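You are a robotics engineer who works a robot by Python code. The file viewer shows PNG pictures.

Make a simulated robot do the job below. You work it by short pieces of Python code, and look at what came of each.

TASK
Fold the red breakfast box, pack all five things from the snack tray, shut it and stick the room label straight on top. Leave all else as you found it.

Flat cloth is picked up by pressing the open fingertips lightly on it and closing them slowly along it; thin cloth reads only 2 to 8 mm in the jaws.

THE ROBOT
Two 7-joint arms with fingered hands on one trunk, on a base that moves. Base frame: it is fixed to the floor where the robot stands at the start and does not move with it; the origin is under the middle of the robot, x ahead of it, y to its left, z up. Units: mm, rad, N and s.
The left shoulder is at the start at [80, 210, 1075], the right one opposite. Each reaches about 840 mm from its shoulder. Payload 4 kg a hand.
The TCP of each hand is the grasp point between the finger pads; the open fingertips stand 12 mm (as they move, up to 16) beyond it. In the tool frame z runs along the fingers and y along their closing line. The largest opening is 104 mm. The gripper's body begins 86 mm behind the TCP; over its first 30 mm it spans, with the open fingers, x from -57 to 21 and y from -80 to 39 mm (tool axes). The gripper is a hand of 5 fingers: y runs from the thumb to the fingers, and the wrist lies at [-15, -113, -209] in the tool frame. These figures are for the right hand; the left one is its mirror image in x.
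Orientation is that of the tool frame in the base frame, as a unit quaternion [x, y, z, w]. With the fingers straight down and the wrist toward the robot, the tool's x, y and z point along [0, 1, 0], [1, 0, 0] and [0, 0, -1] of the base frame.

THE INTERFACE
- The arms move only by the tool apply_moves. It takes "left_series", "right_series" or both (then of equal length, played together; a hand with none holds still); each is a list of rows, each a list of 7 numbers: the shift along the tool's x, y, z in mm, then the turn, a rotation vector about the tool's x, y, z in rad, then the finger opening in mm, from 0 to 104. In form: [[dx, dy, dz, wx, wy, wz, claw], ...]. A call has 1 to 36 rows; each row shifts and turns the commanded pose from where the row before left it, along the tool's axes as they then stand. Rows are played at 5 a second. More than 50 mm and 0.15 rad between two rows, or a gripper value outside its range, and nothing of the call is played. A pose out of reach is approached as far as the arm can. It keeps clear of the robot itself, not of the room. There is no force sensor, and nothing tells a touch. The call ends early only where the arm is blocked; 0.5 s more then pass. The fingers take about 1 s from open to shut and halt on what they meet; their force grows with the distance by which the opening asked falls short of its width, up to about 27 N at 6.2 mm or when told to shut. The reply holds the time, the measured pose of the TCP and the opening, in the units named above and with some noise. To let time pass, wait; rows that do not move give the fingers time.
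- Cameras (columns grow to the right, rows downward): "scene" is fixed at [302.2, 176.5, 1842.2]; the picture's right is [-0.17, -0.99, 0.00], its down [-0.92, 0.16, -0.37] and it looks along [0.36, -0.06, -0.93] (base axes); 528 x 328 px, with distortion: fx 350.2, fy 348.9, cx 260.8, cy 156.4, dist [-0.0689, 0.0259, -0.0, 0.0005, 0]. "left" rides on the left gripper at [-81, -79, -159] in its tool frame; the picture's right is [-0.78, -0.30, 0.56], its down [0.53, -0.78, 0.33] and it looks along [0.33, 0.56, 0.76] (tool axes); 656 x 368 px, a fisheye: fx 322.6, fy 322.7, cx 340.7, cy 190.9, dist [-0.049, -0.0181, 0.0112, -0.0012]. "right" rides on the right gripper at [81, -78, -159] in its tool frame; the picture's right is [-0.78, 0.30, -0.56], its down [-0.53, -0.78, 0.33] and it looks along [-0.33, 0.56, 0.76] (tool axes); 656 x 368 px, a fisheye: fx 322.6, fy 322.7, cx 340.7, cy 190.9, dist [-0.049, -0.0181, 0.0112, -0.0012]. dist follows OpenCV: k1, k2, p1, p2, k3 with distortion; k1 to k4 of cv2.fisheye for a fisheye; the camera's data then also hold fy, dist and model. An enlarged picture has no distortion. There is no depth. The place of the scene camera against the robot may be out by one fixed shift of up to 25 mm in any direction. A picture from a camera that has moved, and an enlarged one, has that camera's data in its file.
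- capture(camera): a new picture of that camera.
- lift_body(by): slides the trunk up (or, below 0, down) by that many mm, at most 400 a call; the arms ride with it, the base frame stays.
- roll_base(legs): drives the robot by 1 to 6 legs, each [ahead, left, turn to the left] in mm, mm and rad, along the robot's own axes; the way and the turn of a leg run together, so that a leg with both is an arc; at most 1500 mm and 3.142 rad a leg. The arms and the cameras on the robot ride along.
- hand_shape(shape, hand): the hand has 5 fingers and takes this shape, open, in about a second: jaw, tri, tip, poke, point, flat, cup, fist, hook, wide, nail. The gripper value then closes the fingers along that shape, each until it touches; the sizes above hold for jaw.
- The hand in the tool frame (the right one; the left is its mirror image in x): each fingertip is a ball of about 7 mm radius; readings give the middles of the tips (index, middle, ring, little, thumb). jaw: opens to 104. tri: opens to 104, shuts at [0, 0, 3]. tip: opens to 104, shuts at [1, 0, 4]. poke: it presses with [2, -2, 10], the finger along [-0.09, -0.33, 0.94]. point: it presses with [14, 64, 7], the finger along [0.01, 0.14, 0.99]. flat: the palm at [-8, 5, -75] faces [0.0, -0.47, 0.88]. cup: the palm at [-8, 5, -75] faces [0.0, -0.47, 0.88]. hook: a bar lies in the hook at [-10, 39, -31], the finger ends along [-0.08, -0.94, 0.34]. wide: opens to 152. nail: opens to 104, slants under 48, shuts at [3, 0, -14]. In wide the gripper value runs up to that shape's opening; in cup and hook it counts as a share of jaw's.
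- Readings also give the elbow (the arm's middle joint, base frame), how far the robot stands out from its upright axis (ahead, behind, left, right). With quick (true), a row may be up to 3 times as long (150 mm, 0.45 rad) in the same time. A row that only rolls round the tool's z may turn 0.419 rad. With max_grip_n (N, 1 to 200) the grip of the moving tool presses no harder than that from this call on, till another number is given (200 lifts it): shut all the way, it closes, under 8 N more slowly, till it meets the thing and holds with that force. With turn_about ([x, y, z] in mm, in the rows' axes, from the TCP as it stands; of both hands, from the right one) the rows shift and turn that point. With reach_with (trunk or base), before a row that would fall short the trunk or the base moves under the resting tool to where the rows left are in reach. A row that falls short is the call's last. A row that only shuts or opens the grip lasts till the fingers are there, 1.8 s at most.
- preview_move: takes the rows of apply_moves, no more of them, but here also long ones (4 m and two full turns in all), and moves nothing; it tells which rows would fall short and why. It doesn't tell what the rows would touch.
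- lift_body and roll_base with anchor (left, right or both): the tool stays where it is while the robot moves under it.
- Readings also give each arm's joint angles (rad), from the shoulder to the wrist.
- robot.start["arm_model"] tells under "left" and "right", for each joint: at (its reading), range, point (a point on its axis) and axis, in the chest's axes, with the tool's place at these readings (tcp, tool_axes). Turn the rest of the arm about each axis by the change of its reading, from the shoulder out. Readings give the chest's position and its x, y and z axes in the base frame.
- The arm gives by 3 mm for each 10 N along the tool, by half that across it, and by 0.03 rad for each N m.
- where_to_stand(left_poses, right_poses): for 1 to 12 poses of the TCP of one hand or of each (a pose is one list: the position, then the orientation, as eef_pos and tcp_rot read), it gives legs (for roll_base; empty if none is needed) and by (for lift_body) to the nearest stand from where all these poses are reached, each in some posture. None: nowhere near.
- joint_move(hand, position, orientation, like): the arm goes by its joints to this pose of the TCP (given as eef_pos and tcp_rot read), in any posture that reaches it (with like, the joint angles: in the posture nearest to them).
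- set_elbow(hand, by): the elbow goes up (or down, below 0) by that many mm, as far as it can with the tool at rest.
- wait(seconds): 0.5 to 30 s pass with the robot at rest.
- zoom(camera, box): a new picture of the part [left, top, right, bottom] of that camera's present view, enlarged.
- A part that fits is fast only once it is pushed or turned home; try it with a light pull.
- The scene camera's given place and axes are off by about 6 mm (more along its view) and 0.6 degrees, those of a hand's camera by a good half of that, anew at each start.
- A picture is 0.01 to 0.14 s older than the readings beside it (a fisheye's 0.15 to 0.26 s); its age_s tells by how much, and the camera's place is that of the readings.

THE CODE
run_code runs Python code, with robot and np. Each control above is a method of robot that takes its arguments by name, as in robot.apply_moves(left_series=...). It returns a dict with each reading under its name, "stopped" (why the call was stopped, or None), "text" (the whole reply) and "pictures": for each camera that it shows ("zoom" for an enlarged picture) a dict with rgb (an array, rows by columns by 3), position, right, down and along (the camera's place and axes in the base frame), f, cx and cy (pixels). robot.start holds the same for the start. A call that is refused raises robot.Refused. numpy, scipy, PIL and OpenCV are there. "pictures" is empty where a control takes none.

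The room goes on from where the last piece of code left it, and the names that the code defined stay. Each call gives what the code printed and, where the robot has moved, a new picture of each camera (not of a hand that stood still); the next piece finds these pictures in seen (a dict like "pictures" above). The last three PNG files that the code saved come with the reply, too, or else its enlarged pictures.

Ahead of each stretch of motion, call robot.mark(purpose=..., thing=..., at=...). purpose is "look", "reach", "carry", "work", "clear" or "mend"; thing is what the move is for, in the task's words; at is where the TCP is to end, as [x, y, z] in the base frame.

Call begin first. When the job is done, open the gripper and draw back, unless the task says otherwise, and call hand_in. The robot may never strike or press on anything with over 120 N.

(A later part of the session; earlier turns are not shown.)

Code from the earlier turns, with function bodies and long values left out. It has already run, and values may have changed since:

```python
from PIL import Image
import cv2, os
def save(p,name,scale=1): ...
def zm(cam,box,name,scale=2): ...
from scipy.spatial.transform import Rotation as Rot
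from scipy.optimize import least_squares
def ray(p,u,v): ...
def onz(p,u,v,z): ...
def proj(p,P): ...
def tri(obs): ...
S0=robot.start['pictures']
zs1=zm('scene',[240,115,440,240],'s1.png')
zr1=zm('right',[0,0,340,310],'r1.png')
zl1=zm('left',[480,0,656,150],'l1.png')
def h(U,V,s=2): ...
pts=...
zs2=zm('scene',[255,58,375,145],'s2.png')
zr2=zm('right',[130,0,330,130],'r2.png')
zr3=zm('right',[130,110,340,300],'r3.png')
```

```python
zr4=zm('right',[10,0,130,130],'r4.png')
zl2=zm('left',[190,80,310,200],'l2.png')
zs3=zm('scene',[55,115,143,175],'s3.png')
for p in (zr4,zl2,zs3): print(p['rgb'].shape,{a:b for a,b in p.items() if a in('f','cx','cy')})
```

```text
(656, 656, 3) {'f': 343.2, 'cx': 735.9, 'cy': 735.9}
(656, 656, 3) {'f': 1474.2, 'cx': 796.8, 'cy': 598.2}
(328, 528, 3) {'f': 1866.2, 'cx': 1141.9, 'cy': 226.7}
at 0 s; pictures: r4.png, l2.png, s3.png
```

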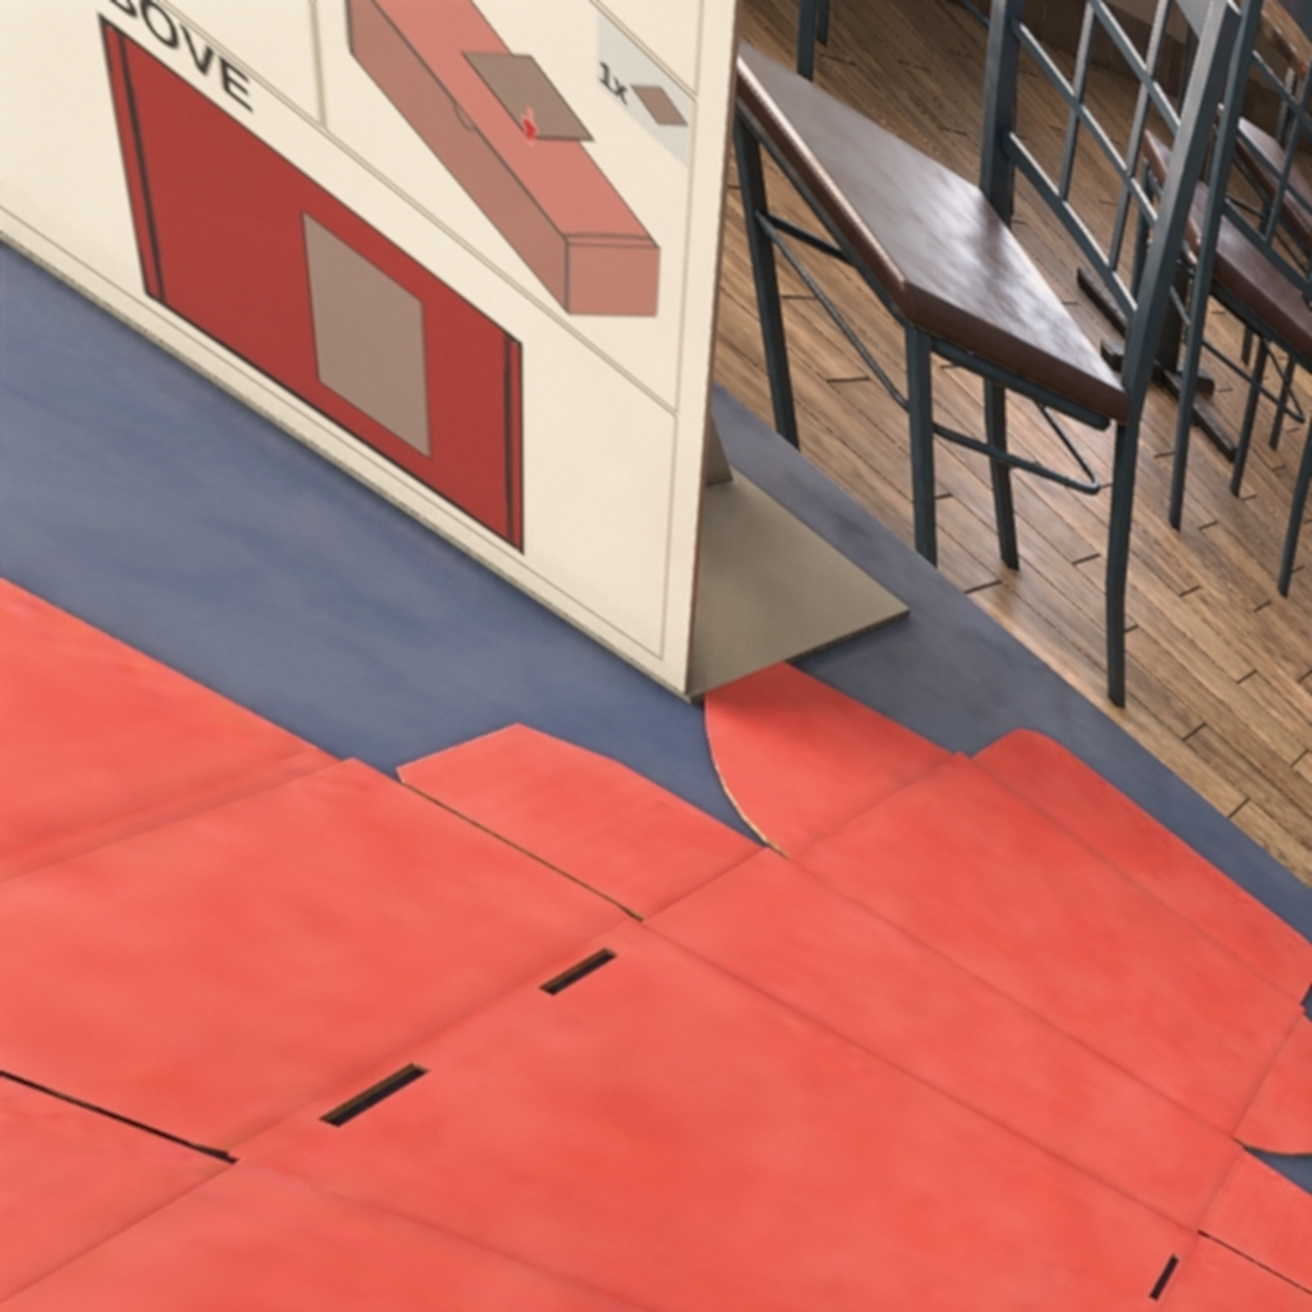

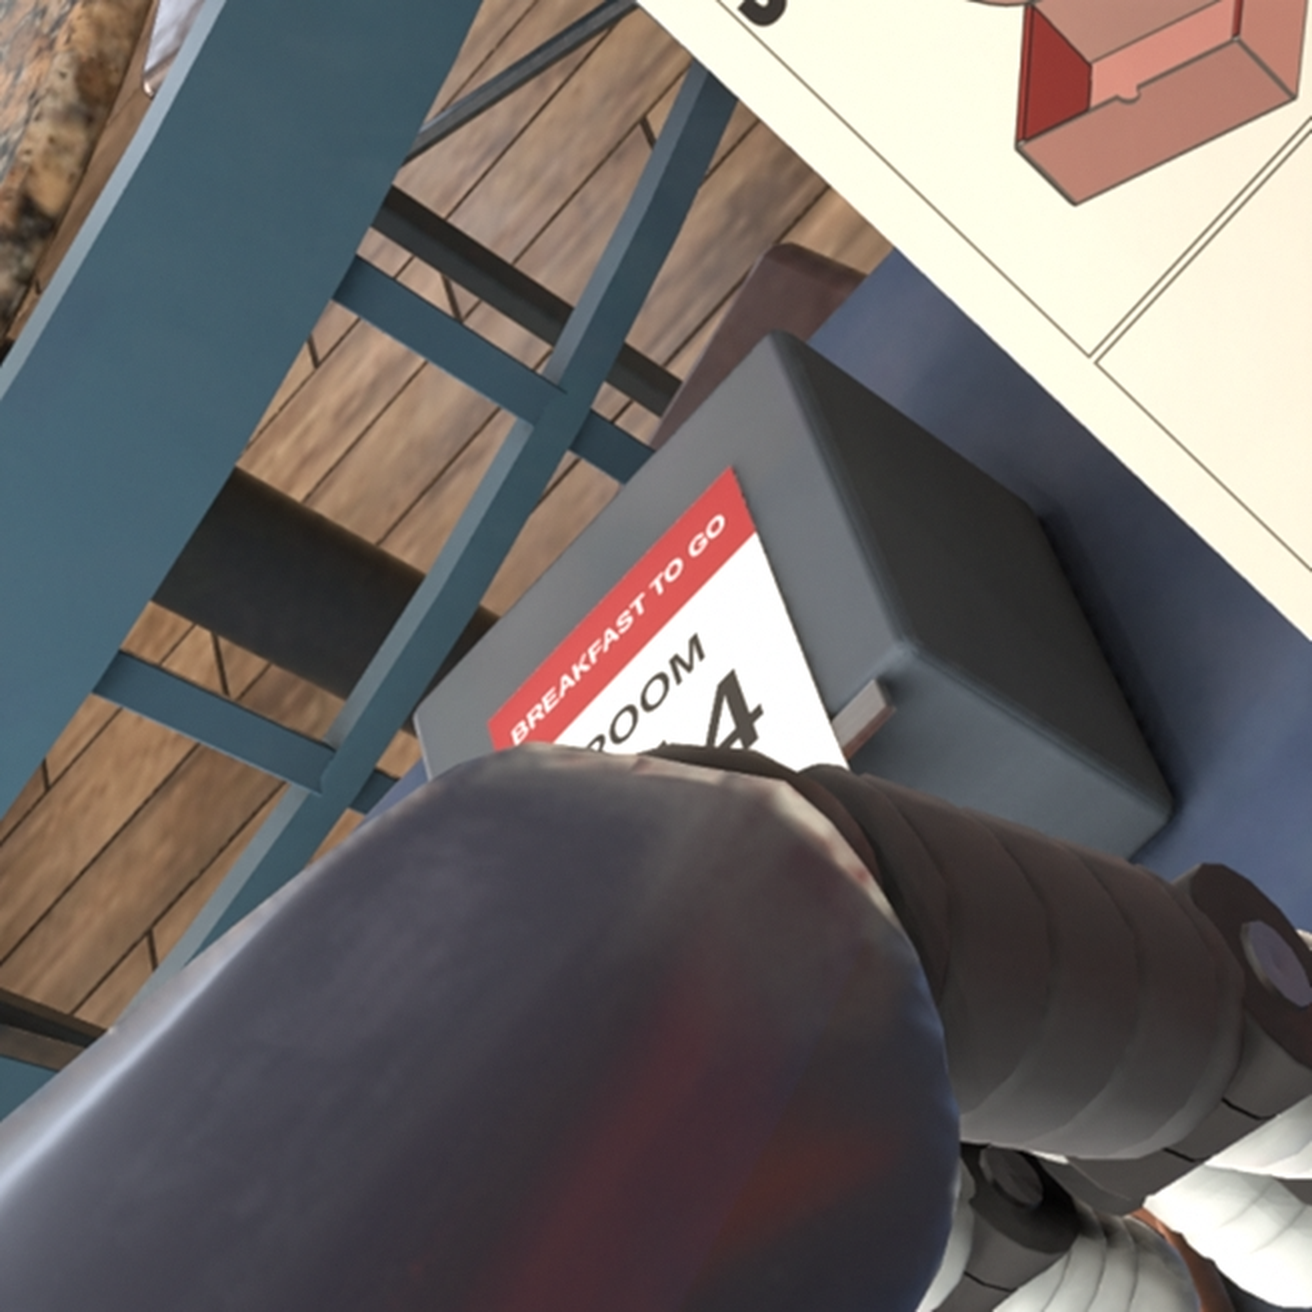

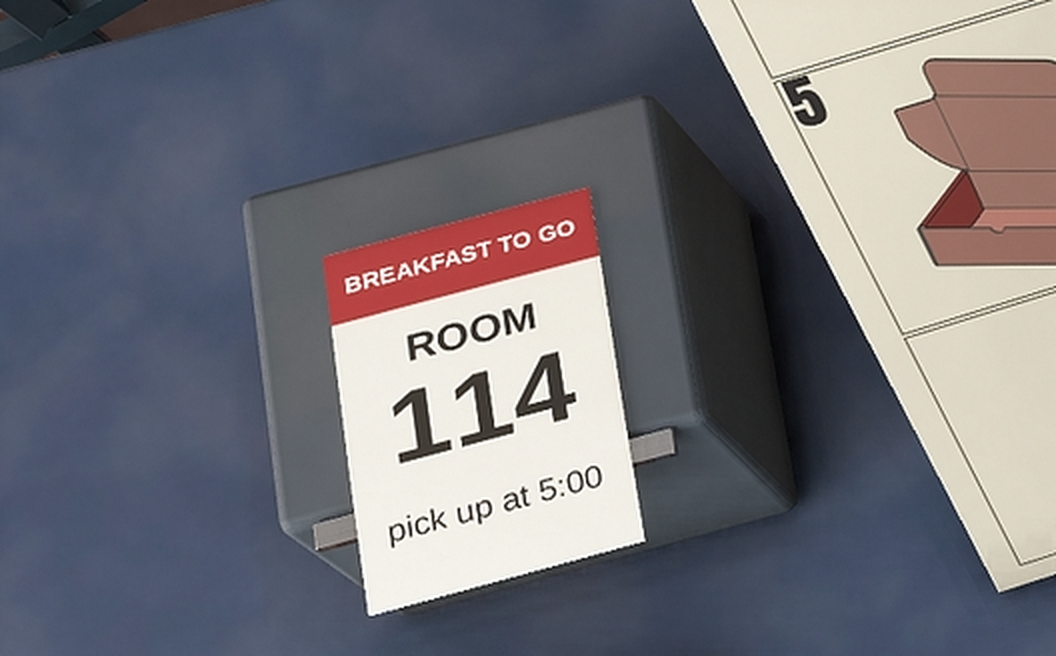

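```python
Z={'s1':(zs1,'scene'),'s2':(zs2,'scene'),'s3':(zs3,'scene'),'r1':(zr1,'right'),'r2':(zr2,'right'),'r3':(zr3,'right'),'r4':(zr4,'right'),'l1':(zl1,'left'),'l2':(zl2,'left')}
O={'sLf':dict(s1=(332,289.5),r4=(578,972),l1=(723,834.5)),
'sLn':dict(s1=(386,417.5),r4=(374,1095),l1=(969,868)),
'sRf':dict(s1=(679.5,172.5),r3=(617,118)),
'sRn':dict(s1=(741,293),r3=(460,403)),
'eLb1':dict(s1=(153,188),r4=(517,724),l1=(396,922)),
'eLb2':dict(s1=(182,158),r4=(608,759),l1=(413,881)),
'eRb1':dict(s2=(1001,432),r2=(1101,920),l1=(1169,202)),
'eRb2':dict(s2=(940,426),r2=(1045,855),l1=(1066,270)),
'dR1':dict(s2=(836,186),r2=(1169,644),l1=(760,329)),
'dR2':dict(s2=(888,285),r2=(1132,737),l1=(886,297)),
'lidFR':dict(s2=(673,175),r2=(1023,473),l1=(585,463)),
'lidFL':dict(s2=(220,312),r4=(960,753),l1=(291,772)),
'cardBR':dict(s2=(150,543),r4=(688,695),l1=(315,877)),
'labTR':dict(s3=(589,187),l2=(732,466)),
'labTL':dict(s3=(323,255),l2=(487,722)),
'dispTFR':dict(s3=(648,97),l2=(775,332)),
'dispBNR':dict(s3=(793,507),l2=(1172,808)),
'oLf':dict(s1=(175,278),r4=(353,759),l1=(479,963)),
'oLn':dict(s1=(272,527),l1=(862,1074)),
'oRf':dict(s1=(776,80),r3=(989,181)),
'oRn':dict(s1=(896,306),r3=(790,714)),
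'iRf':dict(s1=(893,49),r3=(1239,346)),
'iRn':dict(s1=(1011,252),r3=(1121,811)),
'iLf':dict(s1=(50,331),l1=(355,1084)),
'iLn':dict(s1=(133,564),l1=(638,1215)),
'eRf1':dict(s1=(935,400),r3=(653,973)),
'eRf2':dict(s1=(910,431),r3=(499,997)),
'fR':dict(s1=(836,467),r3=(190,944)),
'eLf1':dict(s1=(322,624),l1=(1117,1121)),
'eLf0':dict(s1=(289,531),l1=(902,1060)),
'tblFR':dict(l1=(590,293),r1=(665,466)),
'tblNR':dict(s1=(1018,404),r3=(838,1131)),
'FL':dict(s1=(299,237),r4=(641,917),l1=(625,831)),
'NL':dict(s1=(403,483),r4=(235,1160),l1=(1103,902)),
'NR':dict(s1=(777,349),r3=(392,570)),
'FR':dict(s1=(658,117),r3=(696,14),l1=(1180,337)),
}
def adj(p,c):
    # c: 3 shift + 3 rot, in the camera's own axes
    M=np.array([p['right'],p['down'],p['along']]).T
    M2=M@Rot.from_rotvec(c[3:]).as_matrix()
    q=dict(p);q['position']=np.array(p['position'])+M@c[:3];q['right'],q['down'],q['along']=M2.T
    return q
names=list(O);cams=['scene','right','left']
X0=np.array([tri([(Z[z][0],*h(*uv)) for z,uv in O[n].items()])[0] for n in names])
def res(x):
    C={c:x[6*i:6*i+6]*[1,1,1,.001,.001,.001] for i,c in enumerate(cams)};X=x[18:].reshape(-1,3);r=[]
    PZ={z:adj(Z[z][0],C[Z[z][1]]) for z in Z}
    for n,P in zip(names,X):
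        for z,uv in O[n].items():
            r+=list((proj(PZ[z],P)[0]-h(*uv))/0.7)
    r+=list(x[:3]/14)+list(x[3:6]/7)+list(x[6:9]/2.5)+list(x[9:12]/4)+list(x[12:15]/2.5)+list(x[15:18]/4)
    zz=[X[names.index(n),2] for n in('sLf','sLn','sRf','sRn','FL','NL','NR','FR')]
    r+=list((np.array(zz)-np.mean(zz))/0.3)
    return np.array(r)
sol=least_squares(res,np.r_[np.zeros(18),X0.ravel()],loss='soft_l1')
print(sol.x[:18].reshape(3,6).round(1),np.sqrt(np.mean(sol.fun**2)))
CAL={c:sol.x[6*i:6*i+6]*[1,1,1,.001,.001,.001] for i,c in enumerate(cams)}
XP=dict(zip(names,sol.x[18:].reshape(-1,3)))
ctr=(XP['sLf']+XP['sLn']+XP['sRf']+XP['sRn'])/4
vy=(XP['sLf']+XP['sLn']-XP['sRf']-XP['sRn']);th=np.arctan2(-vy[0],vy[1]);print(ctr,np.degrees(th))
Rb=Rot.from_euler('z',th).as_matrix()
for n in names: print(n,XP[n].round(1),(Rb.T@(XP[n]-ctr)).round(1))
```

```text
[[-2.3 10.3  1.4  4.3  8.4  4.9]
 [-0.3  1.  -0.2  1.3 -7.4 -3.7]
 [-0.7 -1.   0.3 -4.9 -0.9  5.6]] 0.545191816899174
[ 613.84345691 -153.17111262  774.94755345] 9.383490847294699
sLf [637.3 -27.  774.9] [ 43.7 120.7   0. ]
sLn [551.  -41.2 775. ] [-4.370e+01  1.207e+02  1.000e-01]
sRf [ 676.4 -265.1  774.9] [  43.5 -120.7   -0. ]
sRn [ 590.6 -279.4  774.9] [ -43.5 -120.7   -0. ]
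eLb1 [725.2  70.1 775. ] [146.3 202.2   0. ]
eLb2 [740.8  48.5 776.9] [158.1 178.3   1.9]
eRb1 [ 790.3 -328.6  775.7] [ 145.5 -201.9    0.8]
eRb2 [ 799.  -302.2  775.1] [ 1.584e+02 -1.772e+02  1.000e-01]
dR1 [ 933.2 -291.2  775.1] [ 2.926e+02 -1.882e+02  1.000e-01]
dR2 [ 875.9 -300.9  774.9] [ 234.5 -188.5   -0. ]
lidFR [ 955.2 -214.3  773.4] [ 326.8 -115.9   -1.5]
lidFL [916.7  14.8 773.7] [326.2 116.3  -1.3]
cardBR [803.7  69.2 776.1] [223.6 188.5   1.2]
labTR [848.5 577.4 851.2] [350.6 682.5  76.3]
labTL [839.3 653.  851.8] [353.9 758.6  76.9]
dispTFR [876.3 560.8 849.3] [375.4 661.7  74.4]
dispBNR [768.8 546.2 781. ] [266.9 664.7   6. ]
oLf [662.8  68.  774. ] [ 84.4 210.2  -1. ]
oLn [497.4  40.8 774.5] [-83.3 210.4  -0.5]
oRf [ 728.5 -346.1  777.2] [  81.6 -209.1    2.3]
oRn [ 567.1 -374.   772.9] [ -82.1 -210.2   -2. ]
iRf [ 740.  -434.   770.1] [  78.7 -297.6   -4.8]
iRn [ 587.8 -457.3  773.8] [ -75.3 -295.8   -1.1]
iLf [642.7 151.1 773. ] [ 78.1 295.5  -1.9]
iLn [490.9 126.4 774.4] [-75.8 295.9  -0.5]
eRf1 [ 503.8 -376.8  772.8] [-145.  -202.7   -2.2]
eRf2 [ 486.7 -353.1  776.4] [-158.1 -176.5    1.5]
fR [ 473.3 -302.7  773.6] [-163.1 -124.6   -1.4]
eLf1 [436.8  24.6 777.6] [-145.7  204.2    2.7]
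eLf0 [493.7  31.6 775.6] [-88.4 201.9   0.7]
tblFR [1115.9 -342.   771.8] [ 464.5 -268.1   -3.2]
tblNR [ 492.5 -428.4  768.7] [-164.6 -251.8   -6.3]
FL [677.  -15.6 774.9] [ 8.470e+01  1.255e+02 -1.000e-01]
NL [510.8 -43.4 774.7] [-83.7 125.1  -0.3]
NR [ 551.1 -289.8  774.9] [ -84.2 -124.6   -0. ]
FR [ 717.4 -262.8  775. ] [  84.3 -125.     0. ]
at 0 s; pictures: none, as the robot has not moved
```

```python
from PIL import ImageDraw
def cal(p,cam): return adj(p,CAL[cam])
def zc(cam,box,name=None,scale=2):
    p=robot.zoom(camera=cam,box=box)['pictures']['zoom']
    if name: save(p,name,scale)
    return cal(p,cam)
def ortho(ps,c,th,z,ur,vr,sc=2,name='o.png',grid=20):
    us=np.arange(ur[1],ur[0],-1/sc);vs=np.arange(vr[1],vr[0],-1/sc)
    U,V=np.meshgrid(us,vs,indexing='ij');R=Rot.from_euler('z',th).as_matrix()
    P=np.c_[U.ravel(),V.ravel(),0*U.ravel()]@R.T+[c[0],c[1],z]
    out=np.zeros(U.shape+(3,),np.uint8)
    for p in ps:
        uv=proj(p,P).astype(np.float32).reshape(U.shape+(2,));H,W=p['rgb'].shape[:2]
        front=((P-p['position'])@p['along']).reshape(U.shape)>0
        m=(uv[...,0]>=0)&(uv[...,0]<=W-1)&(uv[...,1]>=0)&(uv[...,1]<=H-1)&front
        im=cv2.remap(np.ascontiguousarray(p['rgb']).astype(np.uint8),uv[...,0],uv[...,1],cv2.INTER_CUBIC);out[m]=im[m]
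    I=Image.fromarray(out);d=ImageDraw.Draw(I)
    if grid:
        for u in range(int(np.ceil(ur[0]/grid))*grid,int(ur[1]),grid):
            y=(ur[1]-u)*sc;d.line([(0,y),(8,y)],fill='yellow');d.text((10,y-5),str(u),fill='yellow')
            for v in range(int(np.ceil(vr[0]/grid))*grid,int(vr[1]),grid):
                x=(vr[1]-v)*sc;d.rectangle([x-.5,y-.5,x+.5,y+.5],fill='yellow')
        for v in range(int(np.ceil(vr[0]/grid))*grid,int(vr[1]),grid):
            x=(vr[1]-v)*sc;d.line([(x,0),(x,8)],fill='yellow');d.text((x-8,10),str(v),fill='yellow')
    if name: I.save(name)
    return I
tiles=[cal(S0['scene'],'scene')]
for y0 in range(40,250,50):
    for x0 in range(225,440,80):
        tiles.append(zc('scene',[x0,y0,x0+88,y0+55]))
_=ortho(tiles,ctr,th,775,(-200,480),(-330,330),2,'o1.png')
tl=[cal(S0['scene'],'scene')]+[zc('scene',[x0,y0,x0+176,y0+110]) for x0 in (0,150,300) for y0 in (20,115,215)]
_=ortho(tl,[0,0],0,772,(250,1200),(-500,880),1,'o2.png',grid=50)
```

```text
at 0 s; pictures: o1.png, o2.png
```

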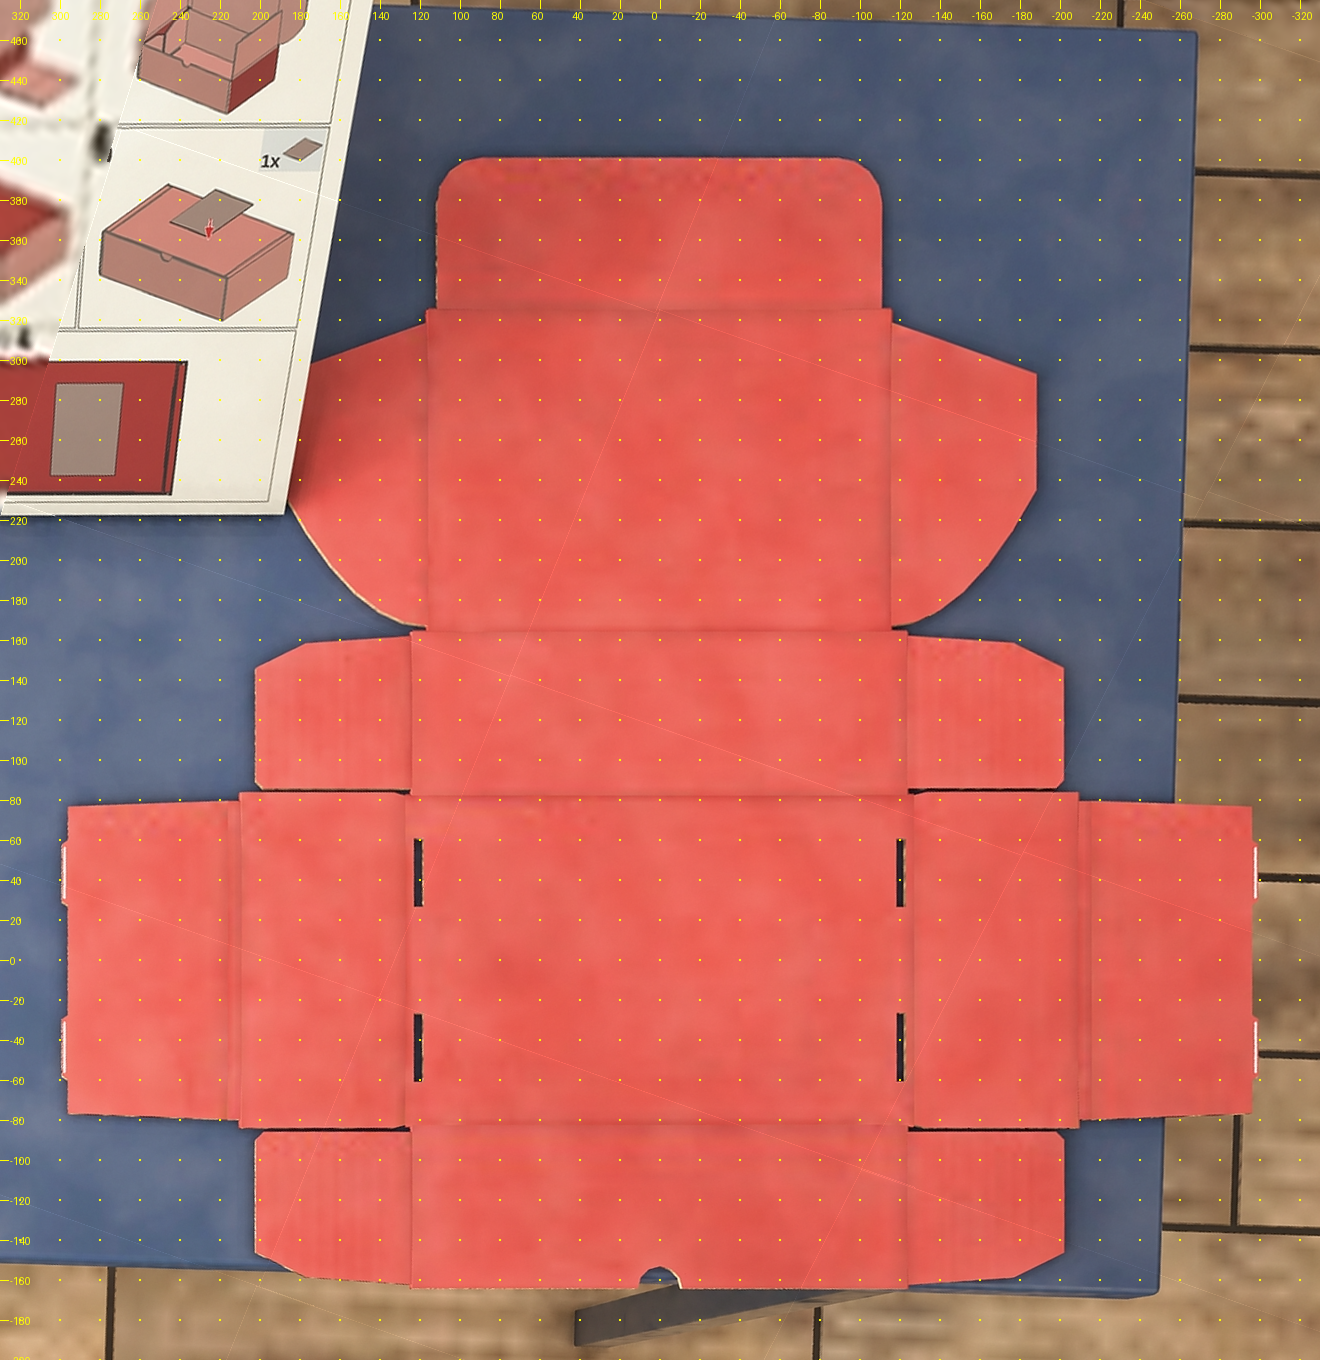

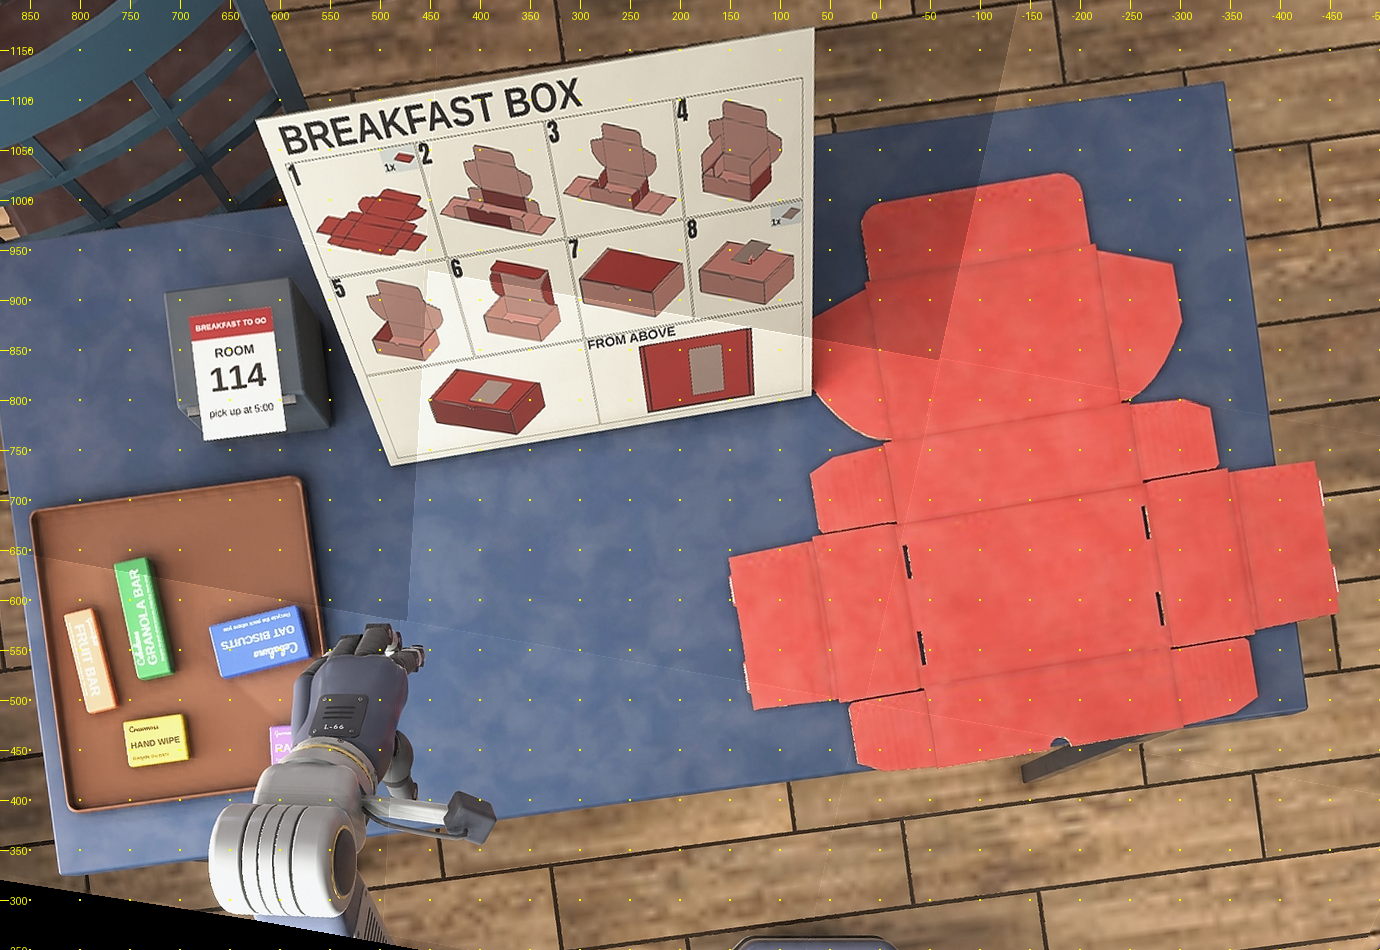

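```python
sc=cal(S0['scene'],'scene')
print('leg foot',onz(cal(zs1,'scene'),*h(605,603),0).round(0), tri([(cal(zs1,'scene'),*h(603,598)),(cal(zr3,'right'),*h(375,1135))]))
print('counter foot',onz(sc,462,82,0).round(0),onz(sc,527,170,0).round(0))
print('robot base corners',[onz(sc,u,v,250).round(0) for u,v in((265,322),(278,303),(325,294),(365,318))])
print('card top right',tri([(sc,248.5,44),(cal(zl1,'left'),*h(40,340))]))
fl=[sc,cal(S0['right'],'right')]
_=ortho([sc],[0,0],0,0,(-300,1700),(-1500,600),0.5,'f1.png',grid=100)
_=ortho([cal(zr1,'right')],[0,0],0,0,(-700,1300),(-1500,600),0.5,'f2.png',grid=100)
```

```text
leg foot [ 512. -377.    0.] (array([ 515.33145599, -383.62366689,  -20.39976182]), [4.0, 4.0])
counter foot [ 1293. -1309.     0.] [  662. -1457.     0.]
robot base corners [array([180., 173., 250.]), array([244., 106., 250.]), array([243., -98., 250.]), array([ 118., -241.,  250.])]
card top right (array([ 951.94931281,   93.3807546 , 1038.81700403]), [0.6, 0.6])
at 0 s; pictures: f1.png, f2.png
```

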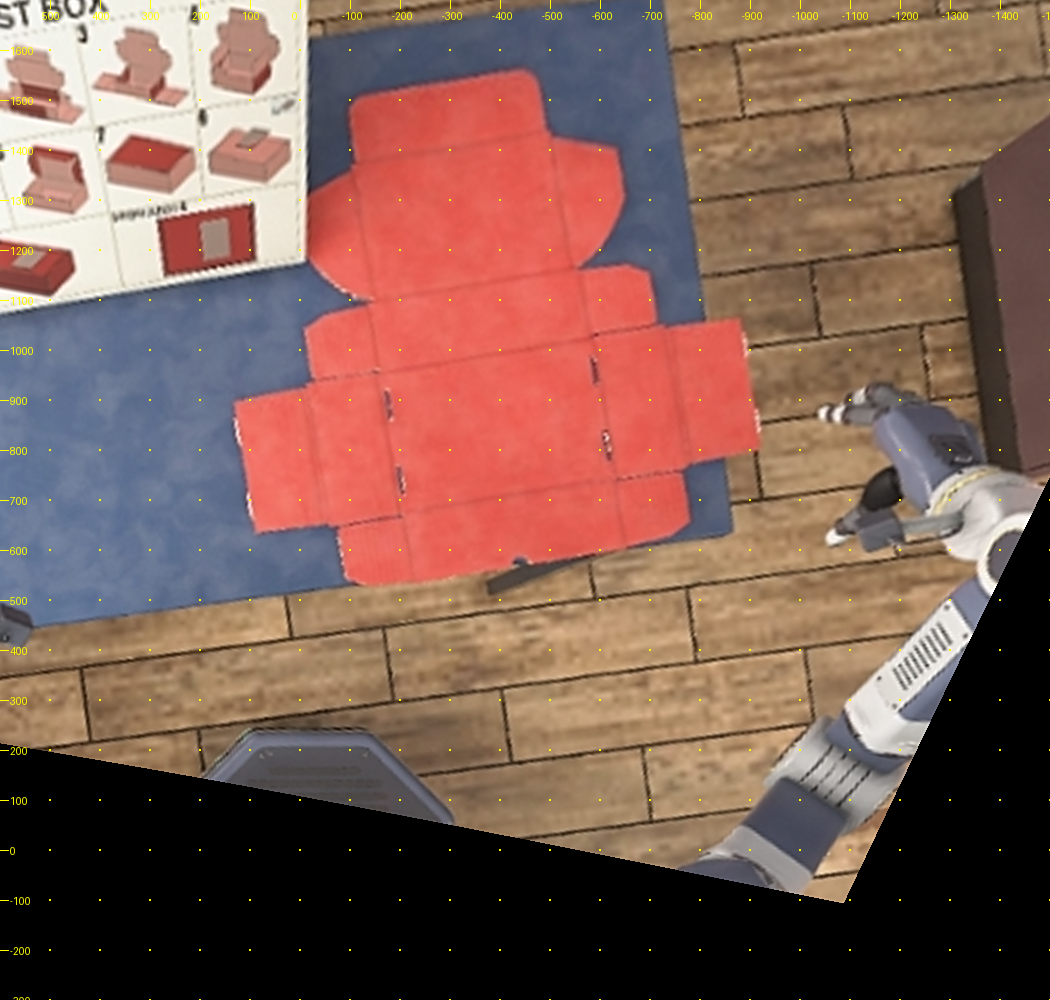

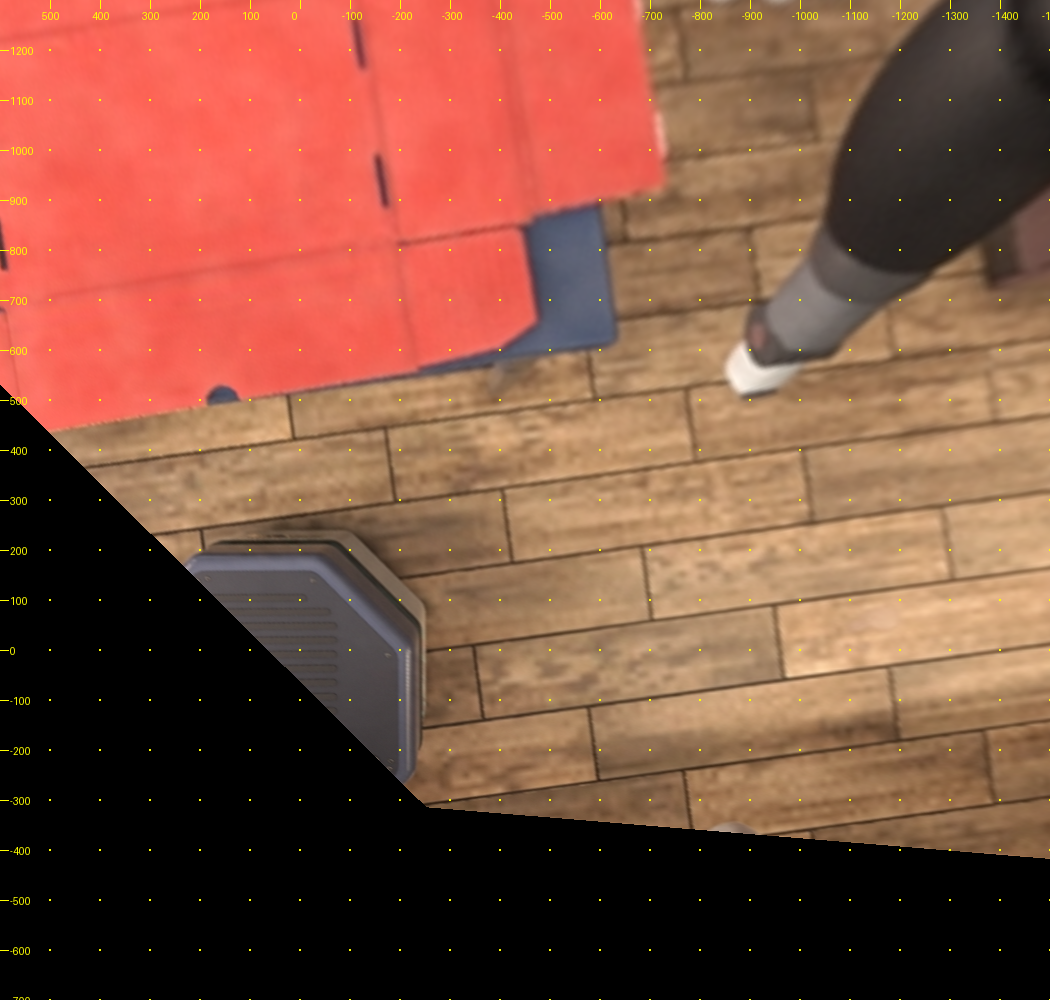

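```python
lib=r'''
import numpy as np, cv2
from scipy.spatial.transform import Rotation as Rot, Slerp
from scipy.optimize import least_squares
from PIL import Image, ImageDraw
A=np.array; D=np.radians
def RX(a): return Rot.from_euler('x',a,degrees=True).as_matrix()
def RY(a): return Rot.from_euler('y',a,degrees=True).as_matrix()
def RZ(a): return Rot.from_euler('z',a,degrees=True).as_matrix()
RD=A([[0,1,0],[1,0,0],[0,0,-1.]])
def T(R=np.eye(3),p=(0,0,0)):
    M=np.eye(4);M[:3,:3]=R;M[:3,3]=p;return M
def tp(M,P):
    P=A(P,float);return P@M[:3,:3].T+M[:3,3]
def rod(ax,a):
    x,y,z=ax;K=A([[0,-z,y],[z,0,-x],[-y,x,0]]);return np.eye(3)+np.sin(a)*K+(1-np.cos(a))*K@K
def hinge(p,ax,deg):
    ax=A(ax,float);ax=ax/np.linalg.norm(ax);R=rod(ax,D(deg));return T(R,A(p,float)-R@A(p,float))
# ---- box: origin under the middle of the floor panel, on the table; panels by their mid-planes
ZM=1.5
def P2(l): return A([[a,b,ZM] for a,b in l],float)
def mir(l): return [(a,-b) for a,b in l]
ear=[(86,124),(86,199),(89,202),(146,202),(158,177),(162,124)]
dust=[(167,116),(168,128),(174,141),(185,154),(199,166),(215,177),(235,188),(293,188),(319,116)]
outer=[(-84,127),(-84,209.5),(84,209.5),(84,127)]
spine=[(-80,209.5),(-80,216),(80,216),(80,209.5)]
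inner=[(-80,216),(-77,296),(-59,296),(-58,299),(-29,299),(-28,296),(28,296),(29,299),(58,299),(59,296),(77,296),(80,216)]
PAN={'base':(None,None,None,[(-82,-127),(-82,127),(82,127),(82,-127)]),
'F':('base',(-82,0),(0,1,0),[(-82,-124),(-164,-124),(-164,-10),(-153,0),(-164,10),(-164,124),(-82,124)]),
'B':('base',(82,0),(0,-1,0),[(82,-124),(164.5,-124),(164.5,124),(82,124)]),
'lid':('B',(164.5,0),(0,-1,0),[(164.5,-116),(325.5,-116),(325.5,116),(164.5,116)]),
'tuck':('lid',(325.5,0),(0,-1,0),[(325.5,-111),(380,-111),(395,-105),(401.5,-90),(401.5,90),(395,105),(380,111),(325.5,111)]),
'dL':('lid',(0,116),(1,0,0),dust),'dR':('lid',(0,-116),(-1,0,0),mir(dust)),
'eBL':('B',(0,124),(1,0,0),ear),'eBR':('B',(0,-124),(-1,0,0),mir(ear)),
'eFL':('F',(0,124),(1,0,0),[(-a,b) for a,b in ear]),'eFR':('F',(0,-124),(-1,0,0),[(-a,-b) for a,b in ear]),
'oL':('base',(0,127),(1,0,0),outer),'sL':('oL',(0,209.5),(1,0,0),spine),'iL':('sL',(0,216),(1,0,0),inner),
'oR':('base',(0,-127),(-1,0,0),mir(outer)),'sR':('oR',(0,-209.5),(-1,0,0),mir(spine)),'iR':('sR',(0,-216),(-1,0,0),mir(inner))}
def boxT(Mb,ang):
    out={}
    for k,(par,hp,ax,poly) in PAN.items():
        out[k]=Mb if par is None else out[par]@hinge((*hp,ZM),ax,ang.get(k,0))
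    return out
def boxpolys(Mb,ang):
    Ts=boxT(Mb,ang);return {k:tp(Ts[k],P2(PAN[k][3])) for k in PAN}
# ---- arms
class Arm:
    def __init__(s,m):
        s.at=A(m['at']);s.rng=A(m['range']);s.pt=A(m['point']);s.ax=A(m['axis']);s.ax/=np.linalg.norm(s.ax,axis=1)[:,None]
        u,_,vt=np.linalg.svd(A(m['tool_axes']).T);s.M0=T(u@vt,m['tcp'])
    def fk(s,q,full=False):
        M=np.eye(4);ps=[];axs=[]
        for i in range(7):
            ps.append(tp(M,s.pt[i]));axs.append(M[:3,:3]@s.ax[i])
            R=rod(s.ax[i],q[i]-s.at[i]);M=M@T(R,s.pt[i]-R@s.pt[i])
        return (M@s.M0,A(ps),A(axs)) if full else M@s.M0
    def ik(s,M,q0,it=60,center=0.02):
        q=np.clip(A(q0,float),s.rng[:,0]+.01,s.rng[:,1]-.01);mid=s.rng.mean(1);half=(s.rng[:,1]-s.rng[:,0])/2
        for k in range(it):
            F,ps,ax=s.fk(q,True);e=np.r_[(M[:3,3]-F[:3,3])/300,Rot.from_matrix(M[:3,:3]@F[:3,:3].T).as_rotvec()]
            J=np.vstack([np.cross(ax,F[:3,3]-ps).T/300,ax.T])
            x=(q-mid)/half;W=np.diag(1/(1+30*x**10));Ji=W@J.T@np.linalg.inv(J@W@J.T+1e-4*np.eye(6))
            dq=Ji@e+(np.eye(7)-Ji@J)@(-center*10*x**7)*(k<it-8)
            dq*=min(1,.3/(np.abs(dq).max()+1e-9));q=np.clip(q+dq,s.rng[:,0],s.rng[:,1])
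        F=s.fk(q);return q,np.linalg.norm(M[:3,3]-F[:3,3]),Rot.from_matrix(M[:3,:3]@F[:3,:3].T).magnitude()
'''
open('lib.py','w').write(lib);exec(lib)
ARM={s:Arm(robot.start['arm_model'][s]) for s in('left','right')}
def chestT(r): return T(A(r['chest axes']).T,r['chest position'])
def poseT(r,s): return T(Rot.from_quat(r[s+'_tcp_rot']).as_matrix(),r[s+'_eef_pos'])
r0=robot.start
for s in ARM: print((chestT(r0)@ARM[s].fk(r0[s+'_joint angles']))[:3,3],r0[s+'_eef_pos'])
MB0=T(RZ(np.degrees(th)),[ctr[0],ctr[1],772])
def overlay(p,Mb,ang,name,scale=2,extra=None):
    im=Image.fromarray(np.asarray(p['rgb']).astype(np.uint8));im=im.resize((im.width*scale,im.height*scale),Image.LANCZOS);d=ImageDraw.Draw(im)
    for k,P in boxpolys(Mb,ang).items():
        Q=np.vstack([np.linspace(P[i],P[(i+1)%len(P)],8) for i in range(len(P))])
        if 'model' not in p and (((Q-p['position'])@p['along'])<10).any(): continue
        d.line([tuple(x) for x in (proj(p,Q)+.5)*scale-.5],fill=(0,255,255),width=1)
    if extra is not None:
        for x in (proj(p,extra)+.5)*scale-.5: d.ellipse([x[0]-3,x[1]-3,x[0]+3,x[1]+3],outline='yellow')
    im.save(name)
zz=zc('scene',[400,115,528,215]); 
overlay(zz,MB0,{},'h1.png',extra=tp(poseT(r0,'right'),r0['right_fingertips']))
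zz=zc('scene',[85,205,200,328]); 
overlay(zz,MB0,{},'h2.png',extra=tp(poseT(r0,'left'),r0['left_fingertips']))
overlay(cal(S0['right'],'right'),MB0,{},'h3.png',extra=tp(poseT(r0,'right'),r0['right_fingertips']))
```

```text
[436.23968138 407.58797455 997.16327836] [438.0, 408.0, 996.1]
[ 508.96367853 -411.82302546  968.7214693 ] [511.7, -412.9, 967.7]
at 0 s; pictures: h1.png, h2.png, h3.png
```

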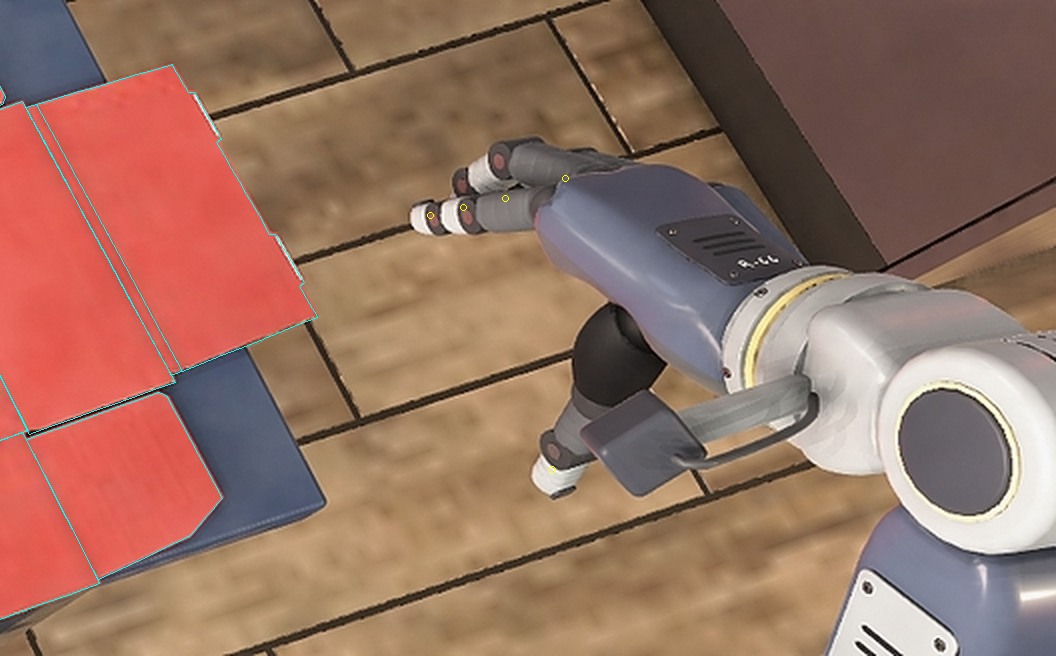

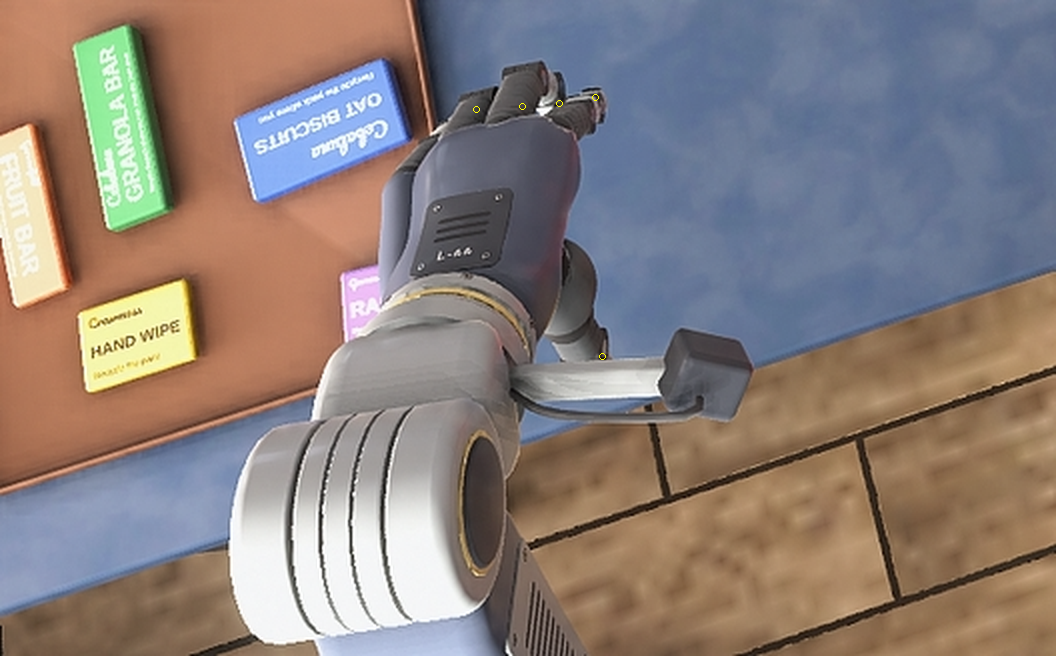

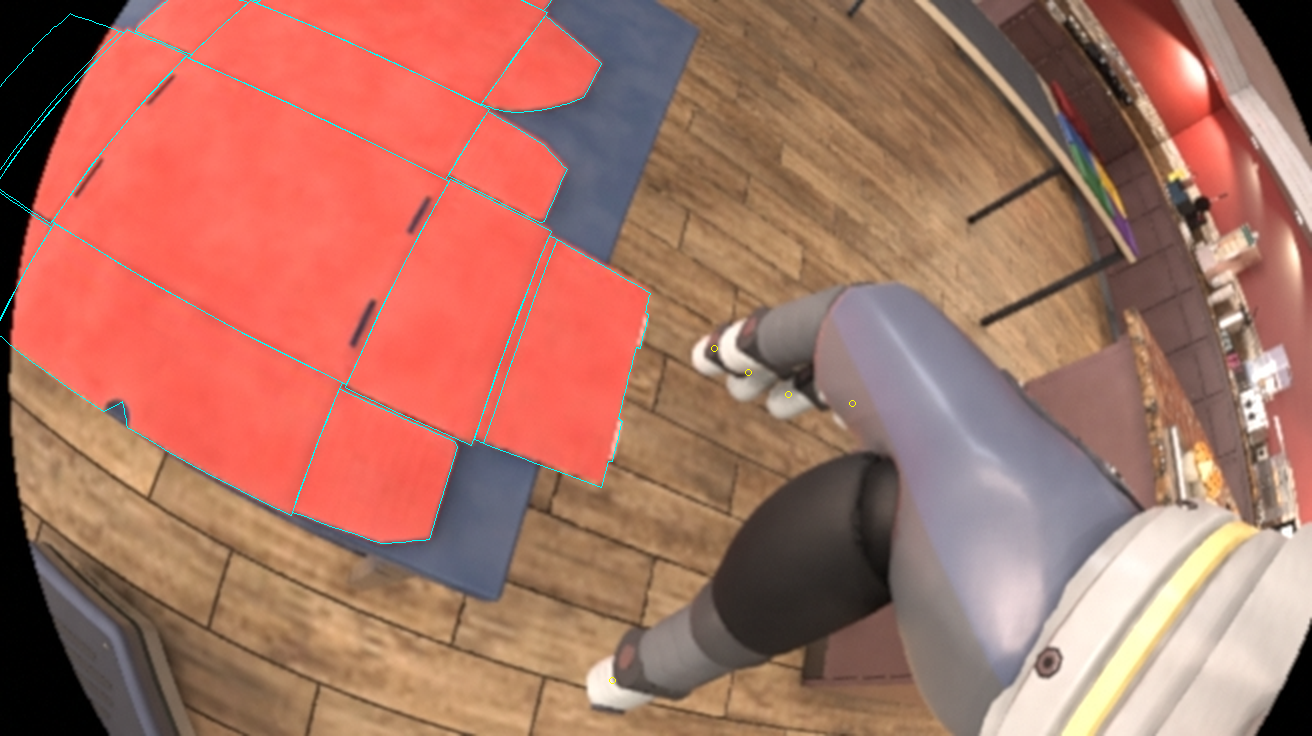

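```python
zh1=zc('scene',[440,128,510,172],'h1.png')
zh2=zc('right',[280,120,480,368],'h2.png')
zh3=zc('scene',[450,155,528,204],'h3.png')
```

```text
at 0 s; pictures: h1.png, h2.png, h3.png
```

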